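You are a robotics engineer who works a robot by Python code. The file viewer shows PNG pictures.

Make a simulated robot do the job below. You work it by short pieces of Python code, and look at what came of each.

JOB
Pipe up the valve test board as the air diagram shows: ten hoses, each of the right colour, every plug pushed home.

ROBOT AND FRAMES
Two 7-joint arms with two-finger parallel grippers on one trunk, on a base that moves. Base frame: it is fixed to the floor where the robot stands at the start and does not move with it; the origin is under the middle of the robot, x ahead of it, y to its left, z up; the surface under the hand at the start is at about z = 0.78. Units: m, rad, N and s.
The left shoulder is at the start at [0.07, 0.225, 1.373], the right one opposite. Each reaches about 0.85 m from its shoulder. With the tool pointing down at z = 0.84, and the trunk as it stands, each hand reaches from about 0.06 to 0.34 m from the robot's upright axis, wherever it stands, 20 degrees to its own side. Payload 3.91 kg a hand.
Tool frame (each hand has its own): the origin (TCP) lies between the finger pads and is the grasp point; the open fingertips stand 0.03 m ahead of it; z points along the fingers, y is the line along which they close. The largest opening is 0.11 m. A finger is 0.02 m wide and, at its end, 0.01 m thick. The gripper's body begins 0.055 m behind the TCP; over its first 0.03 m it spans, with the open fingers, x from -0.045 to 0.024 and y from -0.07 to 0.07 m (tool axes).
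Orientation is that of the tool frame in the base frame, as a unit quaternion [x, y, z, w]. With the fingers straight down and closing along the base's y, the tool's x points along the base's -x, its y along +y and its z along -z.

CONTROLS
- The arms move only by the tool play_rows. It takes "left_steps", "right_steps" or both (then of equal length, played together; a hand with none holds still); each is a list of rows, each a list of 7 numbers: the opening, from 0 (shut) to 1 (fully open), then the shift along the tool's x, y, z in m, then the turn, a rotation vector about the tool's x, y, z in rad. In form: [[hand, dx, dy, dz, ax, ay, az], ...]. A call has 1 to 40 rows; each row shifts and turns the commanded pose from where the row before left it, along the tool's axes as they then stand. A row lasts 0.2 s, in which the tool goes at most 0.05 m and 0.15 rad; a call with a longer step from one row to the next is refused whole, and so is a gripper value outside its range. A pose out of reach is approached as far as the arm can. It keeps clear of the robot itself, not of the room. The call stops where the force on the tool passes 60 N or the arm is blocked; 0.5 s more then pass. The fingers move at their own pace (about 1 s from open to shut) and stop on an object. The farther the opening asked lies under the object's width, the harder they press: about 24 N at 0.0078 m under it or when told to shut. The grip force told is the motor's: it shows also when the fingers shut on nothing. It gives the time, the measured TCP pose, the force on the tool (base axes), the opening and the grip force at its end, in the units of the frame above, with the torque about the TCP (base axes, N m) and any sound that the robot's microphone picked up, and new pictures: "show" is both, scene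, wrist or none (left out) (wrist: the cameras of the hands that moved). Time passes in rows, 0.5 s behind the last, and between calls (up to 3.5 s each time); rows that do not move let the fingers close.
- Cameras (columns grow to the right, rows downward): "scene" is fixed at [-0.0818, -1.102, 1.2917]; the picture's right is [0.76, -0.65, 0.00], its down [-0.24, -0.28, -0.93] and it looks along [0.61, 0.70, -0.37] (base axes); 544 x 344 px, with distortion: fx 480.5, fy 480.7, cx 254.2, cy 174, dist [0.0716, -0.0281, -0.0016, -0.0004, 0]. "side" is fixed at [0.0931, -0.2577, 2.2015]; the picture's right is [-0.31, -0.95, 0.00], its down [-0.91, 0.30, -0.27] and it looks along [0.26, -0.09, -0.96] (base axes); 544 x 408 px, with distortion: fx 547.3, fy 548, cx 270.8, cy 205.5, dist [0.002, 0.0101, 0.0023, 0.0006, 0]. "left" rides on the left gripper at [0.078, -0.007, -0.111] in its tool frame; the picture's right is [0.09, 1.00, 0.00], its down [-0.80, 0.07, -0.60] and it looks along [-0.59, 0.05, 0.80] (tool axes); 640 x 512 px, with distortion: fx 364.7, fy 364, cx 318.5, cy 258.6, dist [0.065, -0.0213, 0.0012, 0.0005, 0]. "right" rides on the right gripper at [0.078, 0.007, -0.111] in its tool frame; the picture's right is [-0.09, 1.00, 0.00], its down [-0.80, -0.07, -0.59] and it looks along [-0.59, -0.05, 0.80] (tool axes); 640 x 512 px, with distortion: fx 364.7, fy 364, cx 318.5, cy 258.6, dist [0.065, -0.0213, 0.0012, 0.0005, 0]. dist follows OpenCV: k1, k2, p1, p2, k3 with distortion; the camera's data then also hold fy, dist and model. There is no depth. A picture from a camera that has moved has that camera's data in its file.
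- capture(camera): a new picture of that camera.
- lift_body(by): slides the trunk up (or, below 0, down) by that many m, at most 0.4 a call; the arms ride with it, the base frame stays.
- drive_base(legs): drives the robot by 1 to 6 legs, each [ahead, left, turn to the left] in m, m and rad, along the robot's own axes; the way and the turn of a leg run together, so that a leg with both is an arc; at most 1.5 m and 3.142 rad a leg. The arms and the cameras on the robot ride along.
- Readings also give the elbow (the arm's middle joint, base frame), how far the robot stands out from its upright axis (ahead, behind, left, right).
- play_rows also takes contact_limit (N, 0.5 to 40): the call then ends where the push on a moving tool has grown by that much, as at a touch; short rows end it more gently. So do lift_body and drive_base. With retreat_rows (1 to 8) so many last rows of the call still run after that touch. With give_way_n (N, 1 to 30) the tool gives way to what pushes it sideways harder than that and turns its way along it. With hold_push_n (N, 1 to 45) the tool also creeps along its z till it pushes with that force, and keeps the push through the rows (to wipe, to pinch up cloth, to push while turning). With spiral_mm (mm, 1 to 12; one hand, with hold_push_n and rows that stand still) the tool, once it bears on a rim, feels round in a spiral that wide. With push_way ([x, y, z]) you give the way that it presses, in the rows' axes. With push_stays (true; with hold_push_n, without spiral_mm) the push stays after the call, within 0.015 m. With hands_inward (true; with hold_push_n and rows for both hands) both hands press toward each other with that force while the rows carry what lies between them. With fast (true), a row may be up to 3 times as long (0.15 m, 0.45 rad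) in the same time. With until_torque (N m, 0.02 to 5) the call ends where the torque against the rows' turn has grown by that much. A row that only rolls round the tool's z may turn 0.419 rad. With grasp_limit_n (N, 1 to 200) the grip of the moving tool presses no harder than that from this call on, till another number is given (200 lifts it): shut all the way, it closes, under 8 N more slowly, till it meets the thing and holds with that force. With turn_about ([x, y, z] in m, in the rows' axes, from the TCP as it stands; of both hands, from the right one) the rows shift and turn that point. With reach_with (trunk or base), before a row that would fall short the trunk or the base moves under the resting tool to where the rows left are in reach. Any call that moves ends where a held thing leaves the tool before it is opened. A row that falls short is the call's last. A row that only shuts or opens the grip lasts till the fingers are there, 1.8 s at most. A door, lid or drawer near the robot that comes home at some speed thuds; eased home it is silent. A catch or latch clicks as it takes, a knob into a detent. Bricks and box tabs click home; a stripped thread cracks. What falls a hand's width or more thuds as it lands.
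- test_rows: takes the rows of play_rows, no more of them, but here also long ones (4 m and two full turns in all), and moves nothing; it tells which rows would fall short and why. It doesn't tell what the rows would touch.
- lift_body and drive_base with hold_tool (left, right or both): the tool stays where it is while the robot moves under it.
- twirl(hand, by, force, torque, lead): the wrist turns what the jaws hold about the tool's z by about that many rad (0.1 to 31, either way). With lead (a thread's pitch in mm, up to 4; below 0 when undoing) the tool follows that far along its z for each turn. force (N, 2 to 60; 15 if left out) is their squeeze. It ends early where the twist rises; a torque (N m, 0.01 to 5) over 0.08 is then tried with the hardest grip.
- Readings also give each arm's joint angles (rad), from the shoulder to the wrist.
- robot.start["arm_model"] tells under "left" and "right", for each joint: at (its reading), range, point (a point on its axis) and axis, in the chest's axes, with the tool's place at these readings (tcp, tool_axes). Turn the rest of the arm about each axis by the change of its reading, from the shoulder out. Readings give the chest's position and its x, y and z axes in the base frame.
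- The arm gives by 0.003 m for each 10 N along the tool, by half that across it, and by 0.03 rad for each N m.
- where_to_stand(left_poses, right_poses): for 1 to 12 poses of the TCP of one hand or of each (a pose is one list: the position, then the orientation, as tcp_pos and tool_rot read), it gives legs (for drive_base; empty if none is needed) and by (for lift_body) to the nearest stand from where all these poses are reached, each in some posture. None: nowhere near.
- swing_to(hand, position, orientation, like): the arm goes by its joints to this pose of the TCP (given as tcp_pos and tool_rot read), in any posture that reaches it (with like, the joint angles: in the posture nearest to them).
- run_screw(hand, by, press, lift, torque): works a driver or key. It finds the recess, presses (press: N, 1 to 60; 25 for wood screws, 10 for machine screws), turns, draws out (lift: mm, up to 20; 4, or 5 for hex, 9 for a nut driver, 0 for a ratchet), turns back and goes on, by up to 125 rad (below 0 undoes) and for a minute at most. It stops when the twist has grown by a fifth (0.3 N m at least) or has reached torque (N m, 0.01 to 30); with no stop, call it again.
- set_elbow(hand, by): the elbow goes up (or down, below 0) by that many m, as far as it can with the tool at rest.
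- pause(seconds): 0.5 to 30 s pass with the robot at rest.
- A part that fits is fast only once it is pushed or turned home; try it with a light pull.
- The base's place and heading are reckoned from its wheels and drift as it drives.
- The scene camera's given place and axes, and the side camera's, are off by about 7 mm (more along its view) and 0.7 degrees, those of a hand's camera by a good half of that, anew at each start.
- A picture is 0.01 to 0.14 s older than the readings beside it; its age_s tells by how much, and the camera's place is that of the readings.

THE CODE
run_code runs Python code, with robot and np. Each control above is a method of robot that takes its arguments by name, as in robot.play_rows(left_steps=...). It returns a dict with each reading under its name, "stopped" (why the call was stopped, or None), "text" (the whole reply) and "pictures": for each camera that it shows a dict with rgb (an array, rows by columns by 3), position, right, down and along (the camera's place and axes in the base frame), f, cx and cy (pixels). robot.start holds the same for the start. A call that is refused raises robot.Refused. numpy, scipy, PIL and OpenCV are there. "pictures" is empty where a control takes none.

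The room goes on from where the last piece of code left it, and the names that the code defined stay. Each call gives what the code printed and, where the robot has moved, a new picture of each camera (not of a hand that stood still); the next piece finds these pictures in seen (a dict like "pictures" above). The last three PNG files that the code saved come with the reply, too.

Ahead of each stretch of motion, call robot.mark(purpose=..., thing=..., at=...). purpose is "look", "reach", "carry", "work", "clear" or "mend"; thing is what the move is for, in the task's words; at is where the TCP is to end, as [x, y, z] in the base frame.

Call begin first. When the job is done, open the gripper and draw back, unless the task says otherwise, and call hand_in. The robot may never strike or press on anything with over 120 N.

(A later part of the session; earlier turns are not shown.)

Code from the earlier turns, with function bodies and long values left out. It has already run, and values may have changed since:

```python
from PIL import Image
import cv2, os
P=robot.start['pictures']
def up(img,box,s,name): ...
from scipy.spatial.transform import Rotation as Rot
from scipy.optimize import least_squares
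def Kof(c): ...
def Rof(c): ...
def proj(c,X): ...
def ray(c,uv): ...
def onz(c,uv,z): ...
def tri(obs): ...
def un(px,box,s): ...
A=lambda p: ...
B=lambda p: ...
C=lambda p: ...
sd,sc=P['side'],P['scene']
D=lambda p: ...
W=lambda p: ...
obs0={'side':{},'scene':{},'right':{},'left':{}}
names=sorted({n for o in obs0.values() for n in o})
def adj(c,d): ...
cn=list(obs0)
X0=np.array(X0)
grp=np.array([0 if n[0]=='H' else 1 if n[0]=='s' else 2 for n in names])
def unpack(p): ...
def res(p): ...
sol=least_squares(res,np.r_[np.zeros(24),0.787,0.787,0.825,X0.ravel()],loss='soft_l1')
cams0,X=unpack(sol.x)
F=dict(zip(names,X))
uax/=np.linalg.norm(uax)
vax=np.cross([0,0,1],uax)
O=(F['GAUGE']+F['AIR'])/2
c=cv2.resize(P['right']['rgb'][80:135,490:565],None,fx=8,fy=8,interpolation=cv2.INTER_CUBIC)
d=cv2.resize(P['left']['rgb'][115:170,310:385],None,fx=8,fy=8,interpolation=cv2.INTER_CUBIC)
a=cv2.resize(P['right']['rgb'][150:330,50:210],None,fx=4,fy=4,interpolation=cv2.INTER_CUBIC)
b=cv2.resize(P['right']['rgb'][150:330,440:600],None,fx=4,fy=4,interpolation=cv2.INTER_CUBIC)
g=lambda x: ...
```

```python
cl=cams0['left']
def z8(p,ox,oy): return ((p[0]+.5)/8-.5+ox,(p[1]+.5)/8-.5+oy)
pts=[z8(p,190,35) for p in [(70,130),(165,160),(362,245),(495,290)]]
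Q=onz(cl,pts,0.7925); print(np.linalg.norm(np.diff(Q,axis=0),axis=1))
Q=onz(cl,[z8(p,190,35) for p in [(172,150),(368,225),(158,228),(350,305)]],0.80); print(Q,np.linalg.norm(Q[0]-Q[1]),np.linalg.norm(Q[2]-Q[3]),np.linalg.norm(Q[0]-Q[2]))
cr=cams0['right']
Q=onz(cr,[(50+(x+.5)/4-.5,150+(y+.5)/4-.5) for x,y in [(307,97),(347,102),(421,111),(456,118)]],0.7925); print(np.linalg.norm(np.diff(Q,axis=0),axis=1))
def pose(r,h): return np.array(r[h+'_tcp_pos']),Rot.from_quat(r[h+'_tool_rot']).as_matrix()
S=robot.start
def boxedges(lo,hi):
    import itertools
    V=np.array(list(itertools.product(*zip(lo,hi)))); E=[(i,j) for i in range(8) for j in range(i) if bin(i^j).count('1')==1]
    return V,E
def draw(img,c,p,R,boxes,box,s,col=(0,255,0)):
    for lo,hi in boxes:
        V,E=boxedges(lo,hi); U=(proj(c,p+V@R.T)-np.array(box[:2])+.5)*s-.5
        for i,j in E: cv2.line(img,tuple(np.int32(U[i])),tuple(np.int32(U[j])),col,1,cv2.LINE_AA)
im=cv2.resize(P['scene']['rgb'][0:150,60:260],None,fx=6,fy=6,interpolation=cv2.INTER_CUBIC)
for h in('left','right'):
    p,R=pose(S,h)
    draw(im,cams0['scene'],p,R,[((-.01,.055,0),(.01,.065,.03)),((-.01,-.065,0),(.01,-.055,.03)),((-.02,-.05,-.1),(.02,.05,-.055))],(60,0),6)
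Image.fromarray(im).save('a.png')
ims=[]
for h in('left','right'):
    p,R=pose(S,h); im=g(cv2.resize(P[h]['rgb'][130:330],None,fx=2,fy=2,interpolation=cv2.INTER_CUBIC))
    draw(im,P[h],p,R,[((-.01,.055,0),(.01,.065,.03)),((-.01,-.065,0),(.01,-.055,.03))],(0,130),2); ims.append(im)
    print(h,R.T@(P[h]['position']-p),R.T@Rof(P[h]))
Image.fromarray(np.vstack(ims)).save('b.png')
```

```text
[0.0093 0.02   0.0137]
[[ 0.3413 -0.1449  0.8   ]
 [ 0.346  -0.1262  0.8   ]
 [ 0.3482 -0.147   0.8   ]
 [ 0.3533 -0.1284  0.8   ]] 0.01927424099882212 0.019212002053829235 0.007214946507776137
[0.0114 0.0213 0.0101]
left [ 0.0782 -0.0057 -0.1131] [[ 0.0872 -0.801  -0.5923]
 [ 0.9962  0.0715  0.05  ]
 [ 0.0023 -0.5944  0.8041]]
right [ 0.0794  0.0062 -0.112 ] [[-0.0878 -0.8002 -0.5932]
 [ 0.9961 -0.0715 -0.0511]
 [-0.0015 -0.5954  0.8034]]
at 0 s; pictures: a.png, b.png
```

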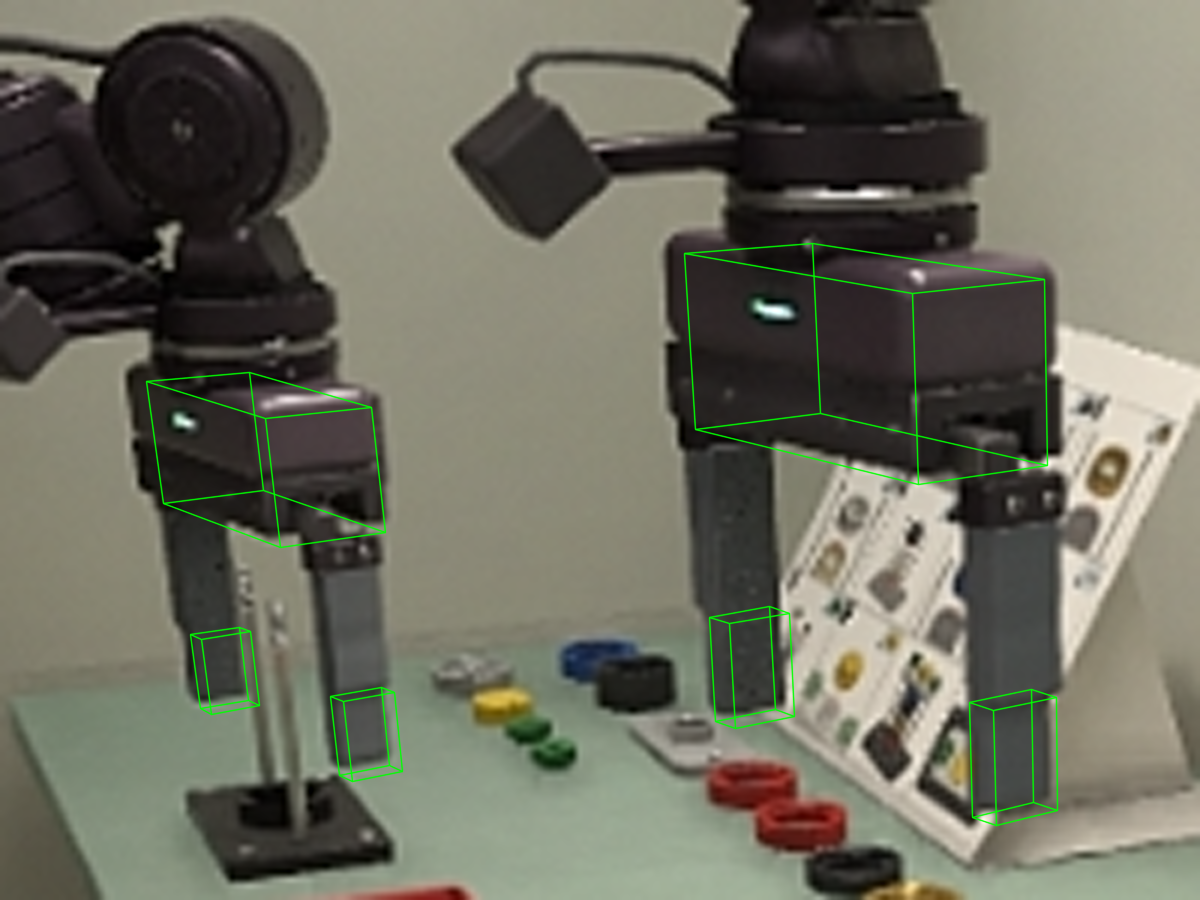

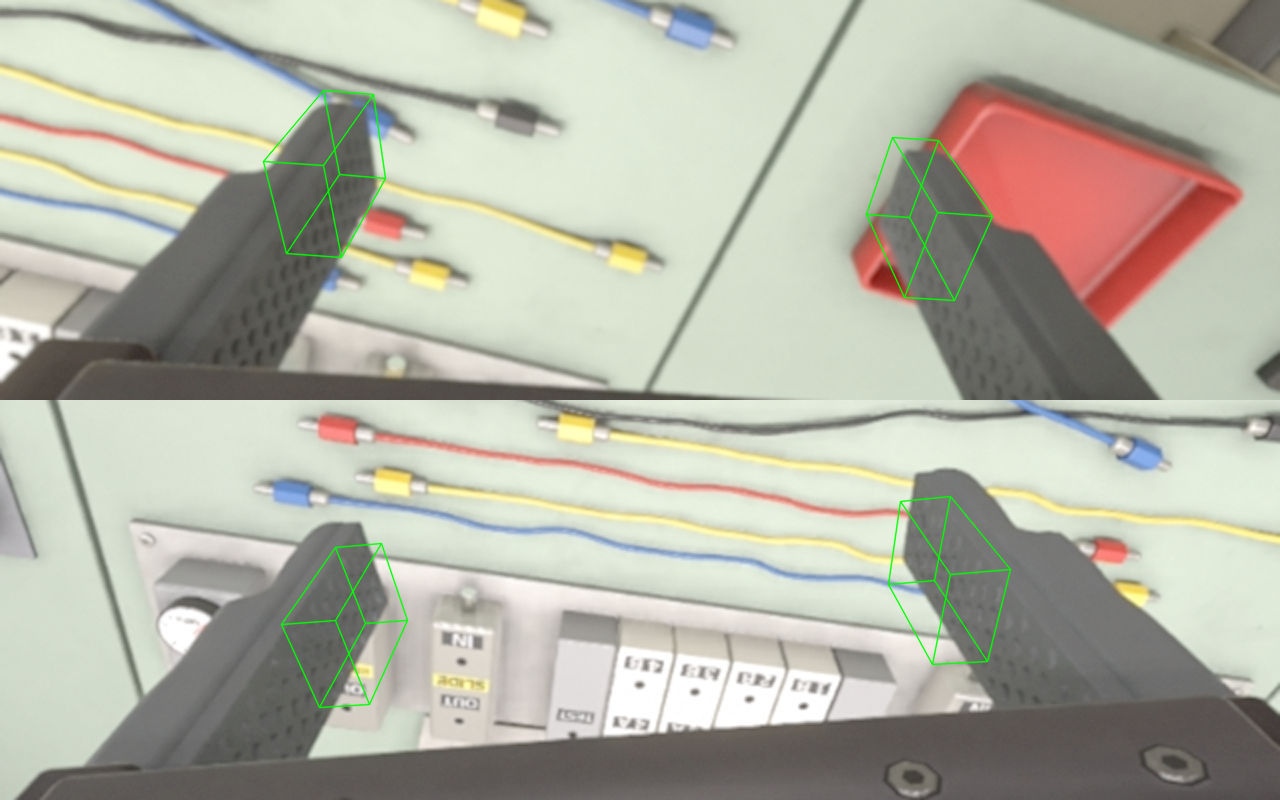

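```python
AM=S['arm_model']
def rodr(a,t):
    K=np.array([[0,-a[2],a[1]],[a[2],0,-a[0]],[-a[1],a[0],0]]); return np.eye(3)+np.sin(t)*K+(1-np.cos(t))*K@K
for h in AM:
    m=AM[h]; m['ax']=np.array(m['axis'])/np.linalg.norm(m['axis'],axis=1)[:,None]; m['pt']=np.array(m['point']); m['rg']=np.array(m['range'])
    U,_,Vt=np.linalg.svd(np.array(m['tool_axes']).T); m['R0']=U@Vt
def fk(h,q):
    m=AM[h]; R=np.eye(3); t=np.zeros(3); pts=[];axs=[]
    for i in range(7):
        pts.append(R@m['pt'][i]+t); axs.append(R@m['ax'][i])
        Ri=rodr(m['ax'][i],q[i]-m['at'][i]); t=t+R@(m['pt'][i]-Ri@m['pt'][i]); R=R@Ri
    return R@np.array(m['tcp'])+t,R@m['R0'],np.array(pts),np.array(axs)
def ik(h,p,R,q0,w=0.01):
    m=AM[h]; lo,hi=m['rg'].T; mid=(lo+hi)/2; half=(hi-lo)/2
    def f(q):
        a,b,_,_=fk(h,q)
        return np.r_[(a-p)*3,Rot.from_matrix(b@R.T).as_rotvec(),w*((q-mid)/half)**3]
    s=least_squares(f,np.clip(q0,lo+1e-3,hi-1e-3),bounds=(lo,hi),xtol=1e-5,ftol=1e-6)
    return s.x,np.linalg.norm(s.fun[:6]),np.min(np.minimum(s.x-lo,hi-s.x))
UP=np.array([0,0,1.])
def Rpick(s,a):
    z=-UP*np.cos(a)+s*np.sin(a); x=UP*np.sin(a)+s*np.cos(a); return np.c_[x,np.cross(z,x),z]
def Rins(f,a):
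    z=-UP*np.sin(a)+f*np.cos(a); x=-UP*np.cos(a)-f*np.sin(a); return np.c_[x,np.cross(z,x),z]
UV={n:np.array([(F[n]-O)@uax,(F[n]-O)@vax]) for n in names}
a=np.radians(45)
def chest(uv,z,vb,zc): return np.array([uv[1]-vb,-uv[0],z-zc])
qn={'left':np.array([0.5,0.7,-0.5,1.6,0,-0.5,0.]),'right':np.array([0.5,0.7,-0.5,1.6,0,-0.5,0.])}
for vb,zc in [(-0.73,1.373),(-0.73,1.25),(-0.73,1.15),(-0.70,1.25)]:
    print('---',vb,zc)
    for h,sg in(('left',1),('right',-1)):
        for n in ['H1','H4','H7','H9','H10']:
            n+='L' if sg>0 else 'R'
            R=Rpick(np.array([0,sg,0.]),a); p=chest(UV[n],0.795,vb,zc)-R[:,2]*0.027
            q,e,mg=ik(h,p,R,qn[h]); print(h,n,q.round(2),round(e,3),round(mg,2),'j5',fk(h,q)[2][4].round(2),'elb',fk(h,q)[2][3].round(2))
        for n in (['AIR','TEST','C2I'] if sg>0 else ['P','GAUGE','1B']):
            ps=np.radians(25); R=Rins(np.array([np.cos(ps),-sg*np.sin(ps),0]),a); p=chest(UV[n],0.845,vb,zc)-R[:,2]*0.027
            q,e,mg=ik(h,p,R,qn[h]); print(h,n,q.round(2),round(e,3),round(mg,2),'j5',fk(h,q)[2][4].round(2),'elb',fk(h,q)[2][3].round(2))
```

```text
--- -0.73 1.373
left H1L [ 0.85 -0.2  -0.98  0.13 -0.   -1.32 -0.89] 0.123 0.09 j5 [ 0.51  0.08 -0.36] elb [ 0.29  0.15 -0.18]
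left H4L [ 0.7   0.3  -1.01  0.65 -0.61 -1.37 -0.39] 0.0 0.61 j5 [ 0.5   0.24 -0.37] elb [ 0.26  0.3  -0.22]
left H7L [ 0.51 -0.01 -1.09  0.83 -0.11 -1.75 -0.58] 0.0 0.26 j5 [ 0.4   0.03 -0.39] elb [ 0.22  0.21 -0.26]
left H9L [ 0.23  0.57 -0.88  1.37 -0.23 -1.65 -0.6 ] 0.0 0.35 j5 [ 0.35  0.24 -0.39] elb [ 0.14  0.38 -0.25]
left H10L [ 0.28  0.38 -1.1   1.35 -0.04 -1.82 -0.6 ] 0.0 0.19 j5 [ 0.32  0.13 -0.4 ] elb [ 0.16  0.32 -0.27]
left AIR [ 0.98  0.33 -1.93  0.15 -0.02  0.52  1.6 ] 0.013 0.11 j5 [ 0.53  0.38 -0.33] elb [ 0.3   0.31 -0.17]
left TEST [ 0.88 -0.35 -0.38  0.13 -0.01 -0.26  0.11] 0.099 0.05 j5 [ 0.51  0.01 -0.32] elb [ 0.29  0.12 -0.16]
left C2I [ 0.63  0.46 -0.9   0.94 -0.37 -0.23  0.8 ] 0.0 0.86 j5 [ 0.49  0.28 -0.33] elb [ 0.24  0.35 -0.22]
right H1R [ 0.85 -0.08 -0.95  0.13 -0.   -1.24 -0.97] 0.066 0.09 j5 [ 0.52 -0.15 -0.37] elb [ 0.3  -0.18 -0.19]
right H4R [ 0.78 -0.32 -1.03  0.13 -0.   -1.43 -0.76] 0.043 0.08 j5 [ 0.46 -0.   -0.37] elb [ 0.27 -0.11 -0.19]
right H7R [ 0.41  0.48 -0.86  1.13 -0.64 -1.57 -0.32] 0.0 0.43 j5 [ 0.42 -0.24 -0.37] elb [ 0.19 -0.35 -0.24]
right H9R [ 0.4   0.12 -1.15  1.08 -0.01 -1.83 -0.6 ] 0.0 0.17 j5 [ 0.35 -0.04 -0.4 ] elb [ 0.19 -0.24 -0.27]
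right H10R [ 0.25  0.46 -1.05  1.4  -0.05 -1.78 -0.62] 0.0 0.23 j5 [ 0.32 -0.16 -0.39] elb [ 0.15 -0.34 -0.26]
right P [ 0.87 -0.35 -0.34  0.13 -0.   -0.26  0.07] 0.094 0.05 j5 [ 0.51 -0.01 -0.32] elb [ 0.29 -0.11 -0.16]
right GAUGE [ 0.97  0.33 -1.92  0.14 -0.01  0.53  1.6 ] 0.019 0.1 j5 [ 0.53 -0.38 -0.33] elb [ 0.3  -0.3  -0.17]
right 1B [ 0.81 -0.02 -1.25  0.62 -0.17 -0.36  1.03] 0.0 0.38 j5 [ 0.49 -0.05 -0.33] elb [ 0.29 -0.2  -0.2 ]
--- -0.73 1.25
left H1L [ 0.86 -0.03 -0.9   0.6  -0.19 -1.72 -0.83] 0.0 0.29 j5 [ 0.55  0.09 -0.27] elb [ 0.3   0.2  -0.18]
left H4L [ 0.49  0.49 -0.75  1.3  -0.06 -1.79 -1.06] 0.0 0.22 j5 [ 0.46  0.24 -0.29] elb [ 0.21  0.36 -0.23]
left H7L [ 0.51  0.16 -1.05  1.28  0.   -2.01 -0.77] 0.085 0.0 j5 [ 0.4   0.04 -0.31] elb [ 0.22  0.26 -0.26]
left H9L [ 0.14  0.7  -0.73  1.79  0.   -1.93 -0.94] 0.0 0.08 j5 [ 0.34  0.24 -0.29] elb [ 0.12  0.41 -0.23]
left H10L [ 0.24  0.54 -0.98  1.76 -0.   -2.01 -0.74] 0.095 0.0 j5 [ 0.32  0.15 -0.31] elb [ 0.14  0.37 -0.26]
left AIR [ 0.95  0.72 -1.04  0.85 -0.65  0.02  0.96] 0.0 0.81 j5 [ 0.54  0.42 -0.2 ] elb [ 0.27  0.41 -0.13]
left TEST [ 1.03 -0.09 -1.17  0.62 -0.39 -0.49  1.12] 0.0 0.31 j5 [ 0.55  0.02 -0.22] elb [ 0.32  0.18 -0.15]
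left C2I [ 0.68  0.65 -0.83  1.33 -0.6  -0.43  1.04] 0.0 0.87 j5 [ 0.5   0.29 -0.21] elb [ 0.23  0.4  -0.18]
right H1R [ 0.83  0.18 -0.77  0.72 -0.71 -1.68 -0.48] 0.0 0.33 j5 [ 0.56 -0.18 -0.26] elb [ 0.3  -0.26 -0.19]
right H4R [ 0.7  -0.01 -1.02  0.93  0.05 -1.94 -0.9 ] 0.0 0.07 j5 [ 0.47 -0.02 -0.29] elb [ 0.27 -0.2  -0.22]
right H7R [ 0.26  0.63 -0.72  1.63 -0.01 -1.88 -1.01] 0.0 0.12 j5 [ 0.38 -0.24 -0.29] elb [ 0.15 -0.39 -0.24]
right H9R [ 0.39  0.28 -1.07  1.48  0.   -2.01 -0.71] 0.137 0.0 j5 [ 0.35 -0.06 -0.32] elb [ 0.19 -0.29 -0.27]
right H10R [ 0.2   0.61 -0.91  1.81 -0.   -2.01 -0.78] 0.051 0.0 j5 [ 0.31 -0.17 -0.3 ] elb [ 0.13 -0.38 -0.25]
right P [ 1.03 -0.07 -1.18  0.64 -0.4  -0.49  1.14] 0.0 0.33 j5 [ 0.55 -0.02 -0.22] elb [ 0.33 -0.18 -0.15]
right GAUGE [ 0.96  0.72 -1.05  0.84 -0.65  0.04  0.96] 0.0 0.8 j5 [ 0.54 -0.41 -0.2 ] elb [ 0.27 -0.41 -0.13]
right 1B [ 0.88  0.19 -1.15  1.12 -0.42 -0.66  1.17] 0.0 0.6 j5 [ 0.51 -0.07 -0.22] elb [ 0.3  -0.26 -0.18]
--- -0.73 1.15
left H1L [ 0.86  0.1  -0.9   0.98  0.03 -2.   -1.12] 0.0 0.01 j5 [ 0.54  0.08 -0.2 ] elb [ 0.3   0.24 -0.19]
left H4L [ 0.52  0.56 -0.65  1.54 -0.02 -2.   -1.23] 0.0 0.01 j5 [ 0.46  0.24 -0.21] elb [ 0.21  0.38 -0.22]
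left H7L [ 0.53  0.25 -0.98  1.48 -0.   -2.01 -0.87] 0.295 0.0 j5 [ 0.41  0.07 -0.26] elb [ 0.23  0.29 -0.25]
left H9L [ 0.05  0.77 -0.51  2.04 -0.   -2.01 -1.09] 0.105 0.0 j5 [ 0.32  0.26 -0.22] elb [ 0.09  0.43 -0.22]
left H10L [ 0.15  0.68 -0.81  2.05 -0.   -2.01 -0.86] 0.273 0.0 j5 [ 0.3   0.19 -0.24] elb [ 0.12  0.41 -0.24]
left AIR [ 1.16  0.87 -1.18  1.08 -0.76  0.01  1.19] 0.0 0.7 j5 [ 0.54  0.42 -0.1 ] elb [ 0.26  0.45 -0.08]
left TEST [ 1.15  0.01 -1.13  0.87 -0.64 -0.63  1.32] 0.0 0.41 j5 [ 0.56  0.03 -0.12] elb [ 0.34  0.21 -0.11]
left C2I [ 1.    0.8  -1.07  1.51 -0.77 -0.39  1.41] 0.0 0.7 j5 [ 0.5   0.29 -0.11] elb [ 0.26  0.43 -0.11]
right H1R [ 0.77  0.31 -0.8   1.16 -0.01 -1.96 -1.19] 0.0 0.05 j5 [ 0.53 -0.17 -0.2 ] elb [ 0.28 -0.3  -0.2 ]
right H4R [ 0.78  0.01 -0.95  1.02  0.   -2.01 -0.96] 0.151 0.0 j5 [ 0.5  -0.02 -0.23] elb [ 0.29 -0.21 -0.2 ]
right H7R [ 0.23  0.69 -0.57  1.86 -0.   -2.01 -1.16] 0.071 0.0 j5 [ 0.38 -0.25 -0.22] elb [ 0.14 -0.41 -0.23]
right H9R [ 0.37  0.41 -0.98  1.75  0.   -2.01 -0.81] 0.339 0.0 j5 [ 0.35 -0.1  -0.26] elb [ 0.18 -0.33 -0.26]
right H10R [ 0.08  0.74 -0.71  2.09 -0.   -2.01 -0.92] 0.221 0.0 j5 [ 0.3  -0.21 -0.23] elb [ 0.1  -0.41 -0.23]
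right P [ 1.15  0.03 -1.13  0.89 -0.64 -0.63  1.33] 0.0 0.43 j5 [ 0.56 -0.03 -0.12] elb [ 0.34 -0.21 -0.11]
right GAUGE [ 1.16  0.87 -1.18  1.07 -0.76  0.02  1.18] 0.0 0.71 j5 [ 0.54 -0.42 -0.1 ] elb [ 0.26 -0.44 -0.07]
right 1B [ 0.98  0.23 -1.02  1.28 -0.71 -0.79  1.35] 0.0 0.63 j5 [ 0.52 -0.07 -0.12] elb [ 0.32 -0.27 -0.15]
--- -0.7 1.25
left H1L [ 0.75  0.07 -0.94  0.86 -0.03 -1.83 -0.95] 0.0 0.18 j5 [ 0.51  0.09 -0.29] elb [ 0.28  0.23 -0.21]
left H4L [ 0.41  0.55 -0.74  1.43 -0.03 -1.82 -1.06] 0.0 0.18 j5 [ 0.43  0.24 -0.29] elb [ 0.18  0.37 -0.24]
left H7L [ 0.45  0.21 -1.07  1.38 -0.   -2.01 -0.73] 0.122 0.0 j5 [ 0.38  0.05 -0.32] elb [ 0.2   0.27 -0.26]
left H9L [ 0.07  0.75 -0.73  1.88  0.01 -1.94 -0.9 ] 0.0 0.07 j5 [ 0.31  0.24 -0.29] elb [ 0.1   0.42 -0.23]
left H10L [ 0.18  0.6  -1.    1.85 -0.   -2.01 -0.69] 0.11 0.0 j5 [ 0.29  0.15 -0.31] elb [ 0.12  0.38 -0.25]
left AIR [ 0.85  0.83 -0.98  1.06 -0.64 -0.03  1.01] 0.0 0.83 j5 [ 0.51  0.42 -0.2 ] elb [ 0.24  0.44 -0.13]
left TEST [ 0.97  0.02 -1.22  0.86 -0.4  -0.59  1.2 ] 0.0 0.42 j5 [ 0.53  0.03 -0.22] elb [ 0.32  0.21 -0.16]
left C2I [ 0.59  0.71 -0.79  1.47 -0.59 -0.47  1.06] 0.0 0.88 j5 [ 0.47  0.29 -0.22] elb [ 0.21  0.41 -0.19]
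right H1R [ 0.66  0.29 -0.85  1.05 -0.07 -1.79 -1.  ] 0.0 0.22 j5 [ 0.5  -0.17 -0.29] elb [ 0.26 -0.29 -0.22]
right H4R [ 0.63  0.05 -1.03  1.09  0.02 -2.01 -0.85] 0.0 0.0 j5 [ 0.45 -0.02 -0.29] elb [ 0.25 -0.22 -0.24]
right H7R [ 0.18  0.68 -0.71  1.73 -0.   -1.9  -0.98] 0.0 0.11 j5 [ 0.35 -0.24 -0.29] elb [ 0.13 -0.4  -0.23]
right H9R [ 0.33  0.33 -1.09  1.58 -0.   -2.01 -0.66] 0.164 0.0 j5 [ 0.33 -0.07 -0.32] elb [ 0.17 -0.3  -0.27]
right H10R [ 0.13  0.66 -0.93  1.89 -0.   -2.01 -0.73] 0.063 0.0 j5 [ 0.29 -0.18 -0.3 ] elb [ 0.11 -0.39 -0.24]
right P [ 0.97  0.03 -1.21  0.88 -0.4  -0.59  1.2 ] 0.0 0.44 j5 [ 0.53 -0.03 -0.22] elb [ 0.32 -0.21 -0.16]
right GAUGE [ 0.85  0.83 -0.98  1.04 -0.64 -0.01  1.01] 0.0 0.83 j5 [ 0.51 -0.42 -0.2 ] elb [ 0.24 -0.43 -0.13]
right 1B [ 0.8   0.25 -1.13  1.27 -0.4  -0.74  1.16] 0.0 0.65 j5 [ 0.48 -0.07 -0.23] elb [ 0.29 -0.28 -0.2 ]
at 0 s; pictures: none, as the robot has not moved
```

```python
import time
rng=np.random.default_rng(0)
def ikj(h,p,R,q0,it=60):
    m=AM[h]; lo,hi=m['rg'].T; q=np.clip(q0,lo,hi).copy()
    for k in range(it):
        a_,b_,pts,axs=fk(h,q)
        e=np.r_[(p-a_)*3,Rot.from_matrix(R@b_.T).as_rotvec()]
        if np.linalg.norm(e)<1e-3: break
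        J=np.vstack([3*np.cross(axs,a_-pts).T,axs.T])
        dq=J.T@np.linalg.solve(J@J.T+0.003*np.eye(6),e)
        fr=~(((q<=lo)&(dq<0))|((q>=hi)&(dq>0)))
        if not fr.all():
            J2=J*fr; dq=J2.T@np.linalg.solve(J2@J2.T+0.003*np.eye(6),e)
        q=np.clip(q+dq*min(1,0.5/np.abs(dq).max()),lo,hi)
    return q,np.linalg.norm(e),np.min(np.minimum(q-lo,hi-q))
t0=time.time()
for n in ['H1L','H7L','H10L']:
    R=Rpick(np.array([0,1,0.]),a); p=chest(UV[n],0.795,-0.71,1.29)-R[:,2]*0.027
    sols=[]
    for k in range(100):
        lo,hi=AM['left']['rg'].T
        q,e,mg=ikj('left',p,R,rng.uniform(lo,hi))
        if e<2e-3: sols.append((q,mg))
    sols.sort(key=lambda s:s[0][1])
    print(n,len(sols))
    for q,mg in sols[::max(1,len(sols)//14)]: print('  ',q.round(2),round(mg,2),'elb',fk('left',q)[2][3].round(2),'j5',fk('left',q)[2][4].round(2))
print(time.time()-t0)
```

```text
H1L 39
   [ 0.99 -0.4   2.4   0.15 -0.71  1.27  1.56] 0.0 elb [ 0.29  0.12 -0.17] j5 [ 0.51  0.03 -0.33]
   [ 0.99 -0.4   2.4   0.15 -0.7   1.28  1.56] 0.0 elb [ 0.29  0.12 -0.17] j5 [ 0.51  0.03 -0.33]
   [ 0.98 -0.4   2.39  0.14 -0.71  1.28  1.56] 0.0 elb [ 0.29  0.12 -0.17] j5 [ 0.51  0.03 -0.33]
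   [ 0.98 -0.39  2.39  0.13 -0.71  1.28  1.56] 0.01 elb [ 0.29  0.13 -0.17] j5 [ 0.51  0.03 -0.33]
   [ 0.97 -0.38  2.37  0.1  -0.71  1.3   1.55] 0.02 elb [ 0.29  0.13 -0.17] j5 [ 0.51  0.03 -0.33]
   [ 1.1  -0.36  2.05  0.21  0.7   1.24  2.82] 0.04 elb [ 0.32  0.14 -0.14] j5 [ 0.56  0.07 -0.28]
   [ 1.1  -0.35  2.05  0.2   0.7   1.25  2.83] 0.05 elb [ 0.32  0.14 -0.14] j5 [ 0.56  0.07 -0.28]
   [ 0.88 -0.3  -0.88  0.11  0.7  -1.42 -1.58] 0.07 elb [ 0.29  0.13 -0.17] j5 [ 0.51  0.03 -0.33]
   [ 0.88 -0.29 -0.88  0.12  0.71 -1.43 -1.58] 0.09 elb [ 0.29  0.13 -0.17] j5 [ 0.51  0.03 -0.33]
   [ 0.86 -0.26 -0.91  0.18  0.7  -1.46 -1.58] 0.14 elb [ 0.29  0.13 -0.18] j5 [ 0.51  0.04 -0.34]
   [ 1.01 -0.19 -1.    0.13 -0.71 -1.43 -0.3 ] 0.09 elb [ 0.32  0.15 -0.14] j5 [ 0.56  0.08 -0.28]
   [ 0.99 -0.16 -0.98  0.19 -0.7  -1.47 -0.32] 0.16 elb [ 0.32  0.16 -0.15] j5 [ 0.56  0.09 -0.29]
   [ 0.9  -0.08 -0.92  0.4  -0.55 -1.59 -0.46] 0.32 elb [ 0.31  0.19 -0.18] j5 [ 0.55  0.09 -0.29]
   [ 0.79 -0.08 -1.    0.51  0.32 -1.64 -1.22] 0.32 elb [ 0.29  0.19 -0.2 ] j5 [ 0.51  0.06 -0.33]
   [ 0.79 -0.07 -1.    0.53  0.28 -1.64 -1.18] 0.33 elb [ 0.29  0.19 -0.2 ] j5 [ 0.51  0.07 -0.33]
   [ 0.79 -0.06 -0.99  0.54  0.22 -1.65 -1.13] 0.34 elb [ 0.29  0.19 -0.2 ] j5 [ 0.51  0.07 -0.32]
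   [ 0.79 -0.06 -0.99  0.54  0.21 -1.65 -1.13] 0.34 elb [ 0.29  0.19 -0.2 ] j5 [ 0.51  0.07 -0.32]
   [ 0.83 -0.04 -0.93  0.53 -0.28 -1.64 -0.7 ] 0.36 elb [ 0.3   0.2  -0.19] j5 [ 0.53  0.09 -0.31]
   [ 0.8  -0.04 -0.97  0.56  0.03 -1.66 -0.97] 0.35 elb [ 0.29  0.2  -0.2 ] j5 [ 0.52  0.08 -0.32]
   [ 0.82 -0.04 -0.93  0.55 -0.21 -1.65 -0.76] 0.36 elb [ 0.29  0.2  -0.19] j5 [ 0.53  0.08 -0.31]
H7L 0
H10L 9
   [ 1.45 -0.14 -2.57  1.53 -1.37  0.02  1.71] 0.0 elb [ 0.36  0.18 -0.05] j5 [ 0.34  0.02 -0.29]
   [ 1.45 -0.14 -2.57  1.53 -1.37  0.02  1.71] 0.0 elb [ 0.36  0.18 -0.05] j5 [ 0.34  0.02 -0.29]
   [ 1.45 -0.13 -2.56  1.53 -1.38  0.01  1.7 ] 0.01 elb [ 0.36  0.18 -0.05] j5 [ 0.34  0.02 -0.29]
   [ 1.44 -0.11 -2.54  1.52 -1.4  -0.    1.69] 0.03 elb [ 0.36  0.18 -0.06] j5 [ 0.34  0.02 -0.29]
   [ 1.41 -0.08 -2.49  1.51 -1.44 -0.04  1.68] 0.02 elb [ 0.36  0.19 -0.06] j5 [ 0.35  0.02 -0.29]
   [ 1.41 -0.08 -2.49  1.51 -1.45 -0.05  1.68] 0.02 elb [ 0.36  0.19 -0.06] j5 [ 0.35  0.02 -0.29]
   [ 1.4  -0.07 -2.48  1.51 -1.46 -0.06  1.67] 0.01 elb [ 0.36  0.19 -0.06] j5 [ 0.35  0.02 -0.29]
   [ 1.4  -0.07 -2.47  1.5  -1.46 -0.06  1.67] 0.0 elb [ 0.36  0.2  -0.07] j5 [ 0.35  0.02 -0.29]
   [ 1.4  -0.06 -2.47  1.5  -1.47 -0.07  1.67] 0.0 elb [ 0.36  0.2  -0.07] j5 [ 0.35  0.02 -0.29]
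7.604296922683716
at 0 s; pictures: none, as the robot has not moved
```

```python
def best(h,p,R,q0):
    q,e,mg=ik(h,p,R,q0,w=0.004)
    return (mg if e<3e-3 else -e),q
qp=np.array([0.5,0.3,-1.0,1.1,-0.1,-1.7,-0.7]); qi=np.array([0.8,0.4,-1.0,1.0,-0.4,-0.4,1.0])
t0=time.time()
for ad in (38,45):
  a=np.radians(ad)
  for vb in (-0.72,-0.68):
    print('a',ad,'vb',vb)
    for zc in (1.27,1.31,1.35,1.39):
        row=[]
        for n in ['H1L','H1R','H4R','H6L','H7L','H9R','H10L']:
            h,sg=('left',1) if n[-1]=='L' else('right',-1)
            R=Rpick(np.array([0,sg,0.]),a); p=chest(UV[n],0.798,vb,zc)-R[:,2]*0.03
            row.append('%s %.2f'%(n,best(h,p,R,qp)[0]))
        for h,sg,n in [('left',1,'AIR'),('left',1,'TEST'),('right',-1,'1A')]:
            ps=np.radians(25); R=Rins(np.array([np.cos(ps),-sg*np.sin(ps),0]),a); p=chest(UV[n],0.84,vb,zc)-R[:,2]*0.03
            row.append('%s %.2f'%(n,best(h,p,R,qi)[0]))
        print('  ',zc,' '.join(row))
print(time.time()-t0)
```

```text
a 38 vb -0.72
   1.27 H1L 0.33 H1R 0.35 H4R 0.11 H6L 0.08 H7L -0.02 H9R -0.06 H10L -0.02 AIR 0.87 TEST 0.39 1A 0.52
   1.31 H1L 0.36 H1R 0.52 H4R 0.23 H6L 0.18 H7L 0.08 H9R 0.03 H10L 0.08 AIR 0.70 TEST 0.28 1A 0.44
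   1.35 H1L -0.02 H1R 0.47 H4R 0.32 H6L 0.29 H7L 0.19 H9R 0.14 H10L 0.18 AIR 0.48 TEST -0.03 1A 0.28
   1.39 H1L -0.08 H1R -0.03 H4R 0.14 H6L 0.46 H7L 0.31 H9R 0.25 H10L 0.28 AIR -0.03 TEST -0.10 1A -0.05
a 38 vb -0.68
   1.27 H1L 0.19 H1R 0.24 H4R 0.04 H6L 0.03 H7L -0.06 H9R -0.09 H10L -0.03 AIR 0.97 TEST 0.50 1A 0.61
   1.31 H1L 0.33 H1R 0.37 H4R 0.15 H6L 0.13 H7L 0.03 H9R -0.00 H10L 0.06 AIR 0.97 TEST 0.43 1A 0.56
   1.35 H1L 0.42 H1R 0.55 H4R 0.27 H6L 0.23 H7L 0.14 H9R 0.10 H10L 0.16 AIR 0.79 TEST 0.33 1A 0.47
   1.39 H1L -0.00 H1R 0.54 H4R 0.34 H6L 0.35 H7L 0.25 H9R 0.21 H10L 0.26 AIR 0.56 TEST -0.01 1A 0.33
a 45 vb -0.72
   1.27 H1L 0.30 H1R 0.34 H4R 0.09 H6L 0.03 H7L -0.07 H9R -0.12 H10L -0.07 AIR 0.83 TEST 0.32 1A 0.47
   1.31 H1L 0.12 H1R 0.47 H4R 0.21 H6L 0.13 H7L 0.03 H9R -0.03 H10L 0.00 AIR 0.67 TEST 0.19 1A 0.38
   1.35 H1L -0.06 H1R 0.14 H4R 0.19 H6L 0.25 H7L 0.15 H9R 0.08 H10L 0.10 AIR 0.46 TEST -0.04 1A 0.17
   1.39 H1L -0.12 H1R -0.07 H4R -0.05 H6L 0.42 H7L 0.28 H9R 0.20 H10L 0.21 AIR -0.02 TEST -0.10 1A -0.06
a 45 vb -0.68
   1.27 H1L 0.17 H1R 0.21 H4R 0.00 H6L -0.02 H7L -0.11 H9R -0.15 H10L -0.09 AIR 0.87 TEST 0.46 1A 0.58
   1.31 H1L 0.30 H1R 0.35 H4R 0.11 H6L 0.08 H7L -0.02 H9R -0.06 H10L -0.02 AIR 0.91 TEST 0.39 1A 0.53
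   1.35 H1L 0.30 H1R 0.51 H4R 0.25 H6L 0.18 H7L 0.08 H9R 0.03 H10L 0.08 AIR 0.78 TEST 0.29 1A 0.45
   1.39 H1L -0.05 H1R 0.33 H4R 0.20 H6L 0.31 H7L 0.21 H9R 0.15 H10L 0.18 AIR 0.56 TEST -0.02 1A 0.30
12.52251386642456
at 0 s; pictures: none, as the robot has not moved
```

```python
im=g(cv2.resize(P['side']['rgb'][250:408,80:460],None,fx=3.4,fy=3.4,interpolation=cv2.INTER_CUBIC))
def W3(u,v,z): return np.array([O[0]+u*uax[0]+v*vax[0],O[1]+u*uax[1]+v*vax[1],z])
def poly(im,c,X,box,s,col):
    U=(proj(c,X)-np.array(box[:2])+.5)*s-.5; cv2.polylines(im,[np.int32(U)],False,col,1,cv2.LINE_AA)
th=np.linspace(0,2*np.pi,60)
for z,col in((0.0,(255,0,0)),(0.25,(0,255,0))):
    poly(im,cams0['side'],np.c_[0.27*np.cos(th),0.27*np.sin(th),z+0*th],(80,250),3.4,col)
    poly(im,cams0['side'],[W3(-0.6,-0.402,z),W3(0.6,-0.402,z)],(80,250),3.4,col)
Image.fromarray(im).save('a.png')
im=g(cv2.resize(P['scene']['rgb'][150:344,0:200],None,fx=4,fy=4,interpolation=cv2.INTER_CUBIC)); Image.fromarray(im).save('b.png')
im=cv2.resize(P['side']['rgb'][125:185,135:260],None,fx=10,fy=10,interpolation=cv2.INTER_LANCZOS4); Image.fromarray(im).save('c.png')
```

```text
at 0 s; pictures: a.png, b.png, c.png
```

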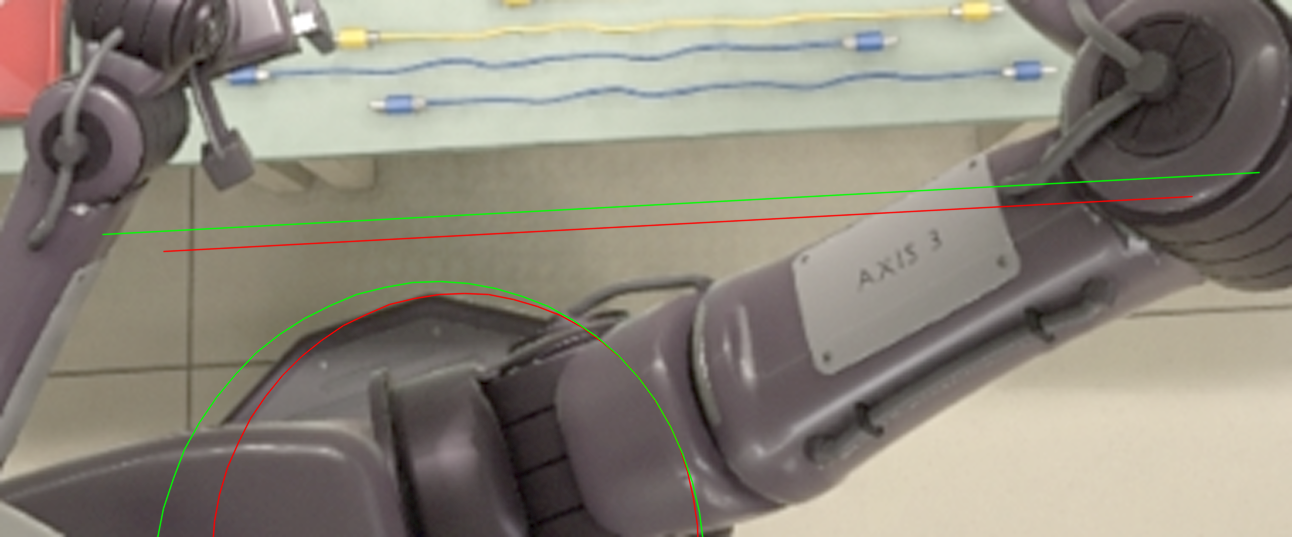

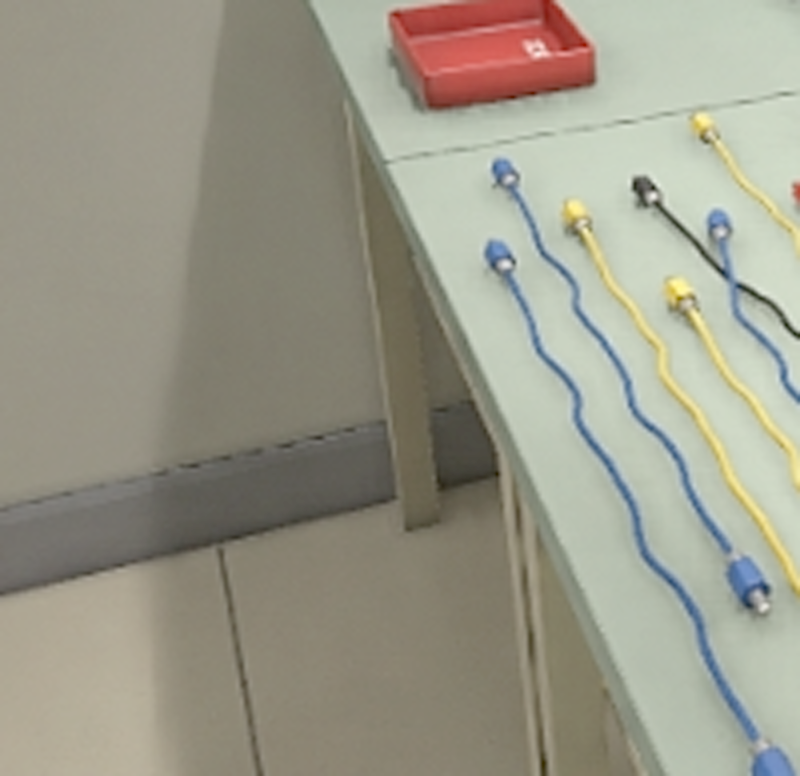

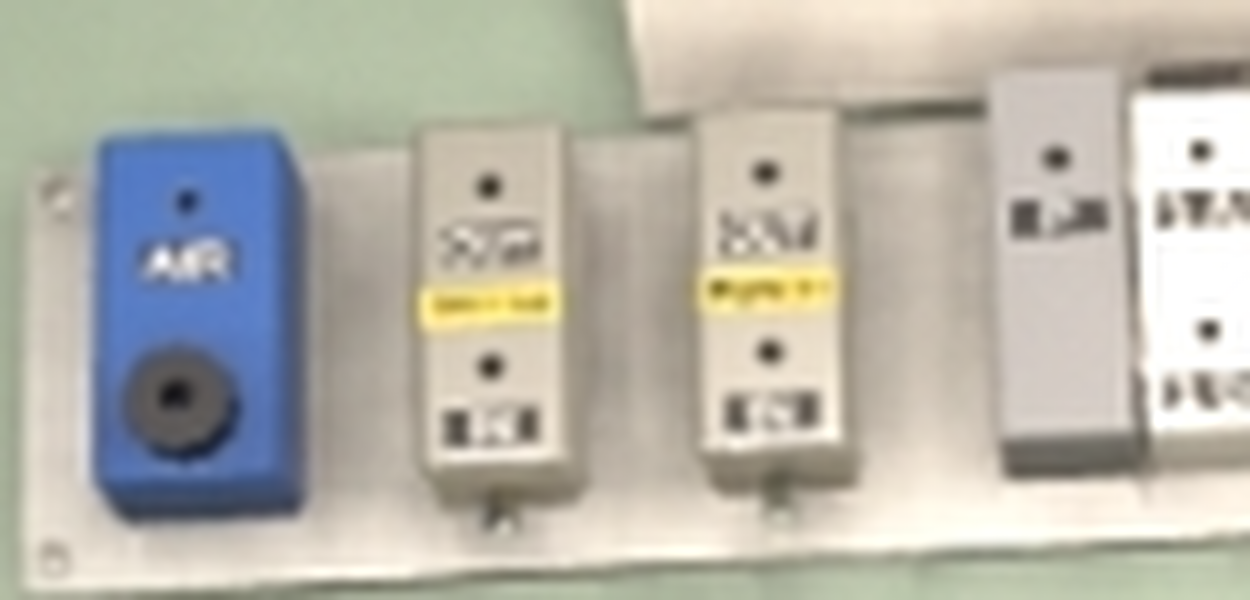

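```python
LOG=[]   # (tag, hand, picture, tcp pos, tool R)
def keep(r,tag):
    global last
    last=r
    for k,c in r.get('pictures',{}).items():
        LOG.append(dict(tag=tag,cam=k,pic=c,pose=pose(r,k) if k in('left','right') else None,r={a_:b_ for a_,b_ in r.items() if a_!='pictures'}))
    return r
keep(S,'start')
tgt=W3(0,-0.69,0)[:2]-np.array(S['robot x, y, heading'][:2]); thd=np.arctan2(vax[1],vax[0])
V=np.array([[np.sin(thd),-(1-np.cos(thd))],[1-np.cos(thd),np.sin(thd)]])/thd
leg=list(np.linalg.solve(V,tgt))+[thd]; print(leg)
robot.mark(purpose='reach',thing='hoses in front of the valve test board',at=list(W3(0.06,-0.32,1.018)))
r=keep(robot.drive_base(legs=[[float(x) for x in leg]]),'drive'); print(r['text'])
```

```text
[np.float64(0.012112421034156415), np.float64(-0.27635533284715336), np.float64(-0.2583496943329063)]
t: 2.9
left_tcp_pos: [0.3197, -0.4245, 1.0186]
left_tool_rot: [0.131, 0.991, 0.001, 0.0]
left_wrist_force: [-0.2, 0.4, 1.1]
left_ft_torque: [0.02, 0.03, -0.05]
left_opening: 0.1098
left_grip_force: 0.1
left_joint angles: [0.157, -0.094, -0.791, 1.812, 0.113, -1.99, 0.691]
left_elbow: [0.1522, -0.1298, 1.0834]
right_tcp_pos: [0.1923, -0.8185, 1.1025]
right_tool_rot: [0.131, 0.991, 0.002, -0.002]
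right_wrist_force: [0.0, 0.3, -0.1]
right_ft_torque: [0.02, 0.0, -0.04]
right_opening: 0.1101
right_grip_force: 0.1
right_joint angles: [-0.129, 2.19, -0.384, 2.012, -0.841, 0.347, 2.063]
right_elbow: [-0.041, -0.754, 1.5376]
trunk travel left (down, up): [-0.868, 0.072]
robot x, y, heading: [-0.0202, -0.2687, -0.269]
stands out: [0.424, 0.265, 0.283, 0.549]
chest position: [-0.0201, -0.2751, 1.3716]
chest axes: [[0.9654, -0.2609, -0.0028], [0.2609, 0.9654, 0.0029], [0.0019, -0.0035, 1.0]]
at 3 s; pictures: scene, right, left, side
```

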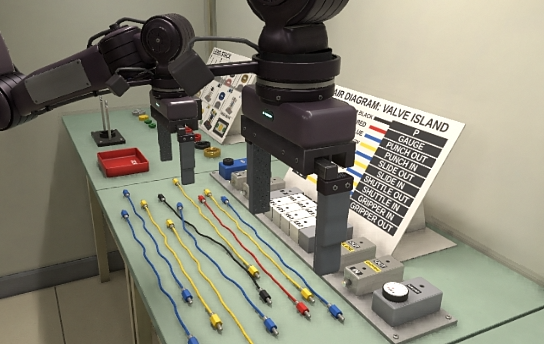

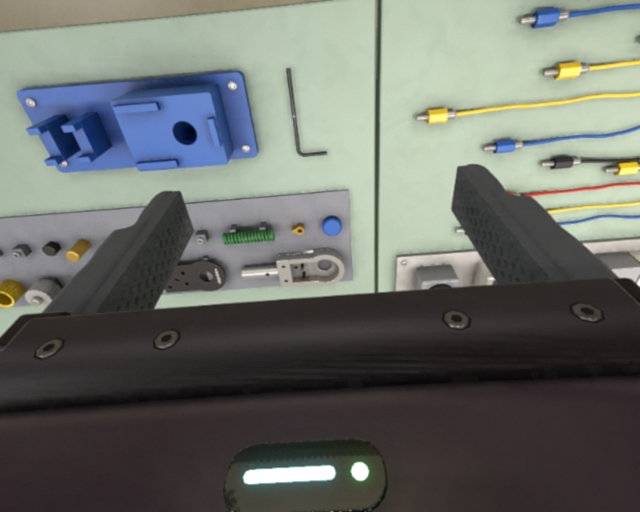

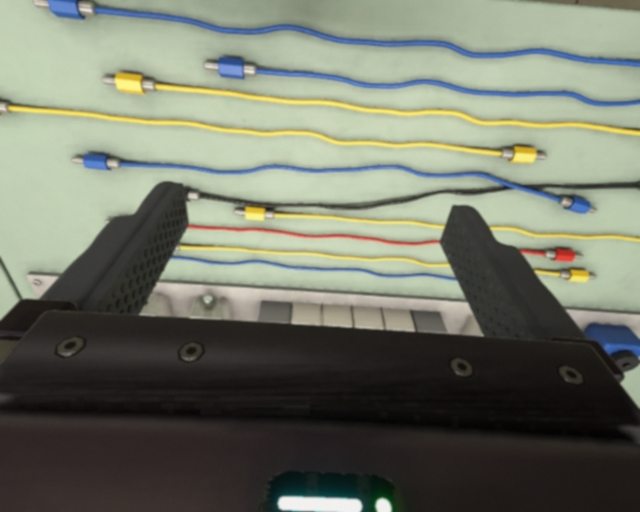

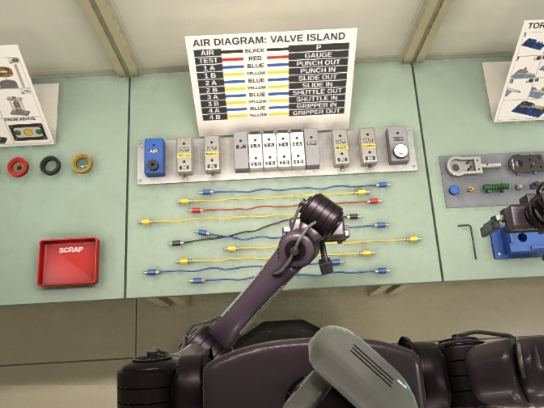

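```python
def keepseen(tag,r=None):
    r=r or last
    for k,c in seen.items():
        if any(e['cam']==k and e['pic']['rgb'].shape==c['rgb'].shape and np.array_equal(e['pic']['rgb'],c['rgb']) for e in LOG[-10:]): continue
        LOG.append(dict(tag=tag,cam=k,pic=c,pose=pose(r,k) if k in('left','right') else None,r={a_:b_ for a_,b_ in r.items() if a_!='pictures'}))
keepseen('drive')
def show_noise(r,pics):
    for h in('left','right'):
        p,R=pose(r,h); c=pics.get(h)
        if c is not None: print(h,'cam in tool',R.T@(c['position']-p),Rot.from_matrix(R.T@Rof(c)).as_rotvec())
        a_,b_,_,_=fk(h,np.array(r[h+'_joint angles'])); Rc=np.array(r['chest axes']).T
        print('  fk-read',Rc@a_+r['chest position']-p,Rot.from_matrix(Rc@b_@R.T).as_rotvec())
show_noise(S,P); show_noise(r,seen)
print(r['left_tcp_pos'],r['left_tool_rot'],r['left_joint angles'],type(r['left_tcp_pos']))
c=robot.capture(camera='left'); print(c.keys()); print(c['text']); print({k:v for k,v in c['pictures']['left'].items() if k!='rgb'}); print({k:v for k,v in seen['left'].items() if k!='rgb'})
```

```text
left cam in tool [ 0.0782 -0.0057 -0.1131] [-0.5122 -0.4726  1.4284]
  fk-read [-0.0036  0.0037  0.0021] [-0.0028 -0.0028  0.0001]
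right cam in tool [ 0.0794  0.0062 -0.112 ] [-0.484 -0.526  1.597]
  fk-read [-0.004   0.0025  0.002 ] [-0.     -0.0027  0.001 ]
left cam in tool [ 0.0791 -0.006  -0.1121] [-0.5127 -0.4685  1.4302]
  fk-read [-0.0015  0.0037 -0.0004] [-0.0024 -0.0004 -0.001 ]
right cam in tool [ 0.0784  0.0067 -0.1107] [-0.4821 -0.5292  1.5978]
  fk-read [-0.0011  0.0031  0.0007] [-0.0043 -0.0033 -0.0025]
[0.3197, -0.4245, 1.0186] [0.131, 0.991, 0.001, 0.0] [0.157, -0.094, -0.791, 1.812, 0.113, -1.99, 0.691] <class 'list'>
dict_keys(['stopped', 'text', 'taken', 'pictures'])
taken
{'position': array([ 0.2417, -0.41  ,  1.1307]), 'right': array([0.1749, 0.9846, 0.003 ]), 'down': array([ 0.7928, -0.1427,  0.5925]), 'along': array([ 0.5837, -0.1013, -0.8056]), 'f': 364.7, 'cx': 318.5, 'cy': 258.6, 'fy': 364.0, 'dist': array([ 0.065 , -0.0213,  0.0012,  0.0005,  0.    ]), 'model': 'radial', 'age_s': 0.035}
{'position': array([ 0.2417, -0.41  ,  1.1307]), 'right': array([0.1749, 0.9846, 0.003 ]), 'down': array([ 0.7928, -0.1427,  0.5925]), 'along': array([ 0.5837, -0.1013, -0.8056]), 'f': 364.7, 'cx': 318.5, 'cy': 258.6, 'fy': 364.0, 'dist': array([ 0.065 , -0.0213,  0.0012,  0.0005,  0.    ]), 'model': 'radial', 'age_s': 0.035}
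at 3 s; pictures: none, as the robot has not moved
```

```python
def T_of(c): 
    T=np.eye(4); T[:3,:3]=Rof(c); T[:3,3]=c['position']; return T
for pics in (P,seen):
    T=np.linalg.inv(T_of(pics['left']))@T_of(pics['right']); print(T[:3,3],Rot.from_matrix(T[:3,:3]).as_rotvec())
im=g(cv2.resize(seen['scene']['rgb'][130:290,230:380],None,fx=7,fy=7,interpolation=cv2.INTER_CUBIC))
Image.fromarray(im).save('a.png')
ims=[]
for h,bx in(('left',[(140,165),(425,190)]),('right',[(145,175),(435,155)])):
    ims.append(np.hstack([g(cv2.resize(seen[h]['rgb'][y:y+70,x:x+70],None,fx=8,fy=8,interpolation=cv2.INTER_CUBIC)) for x,y in bx]))
Image.fromarray(np.vstack(ims)).save('b.png')
up(seen['side']['rgb'],(130,170,430,300),4.3,'c.png')
```

```text
[-0.3973  0.0057 -0.1006] [-0.0012 -0.1028  0.142 ]
[-0.3976  0.0061 -0.0999] [-0.0002 -0.1056  0.1418]
at 3 s; pictures: a.png, b.png, c.png
```

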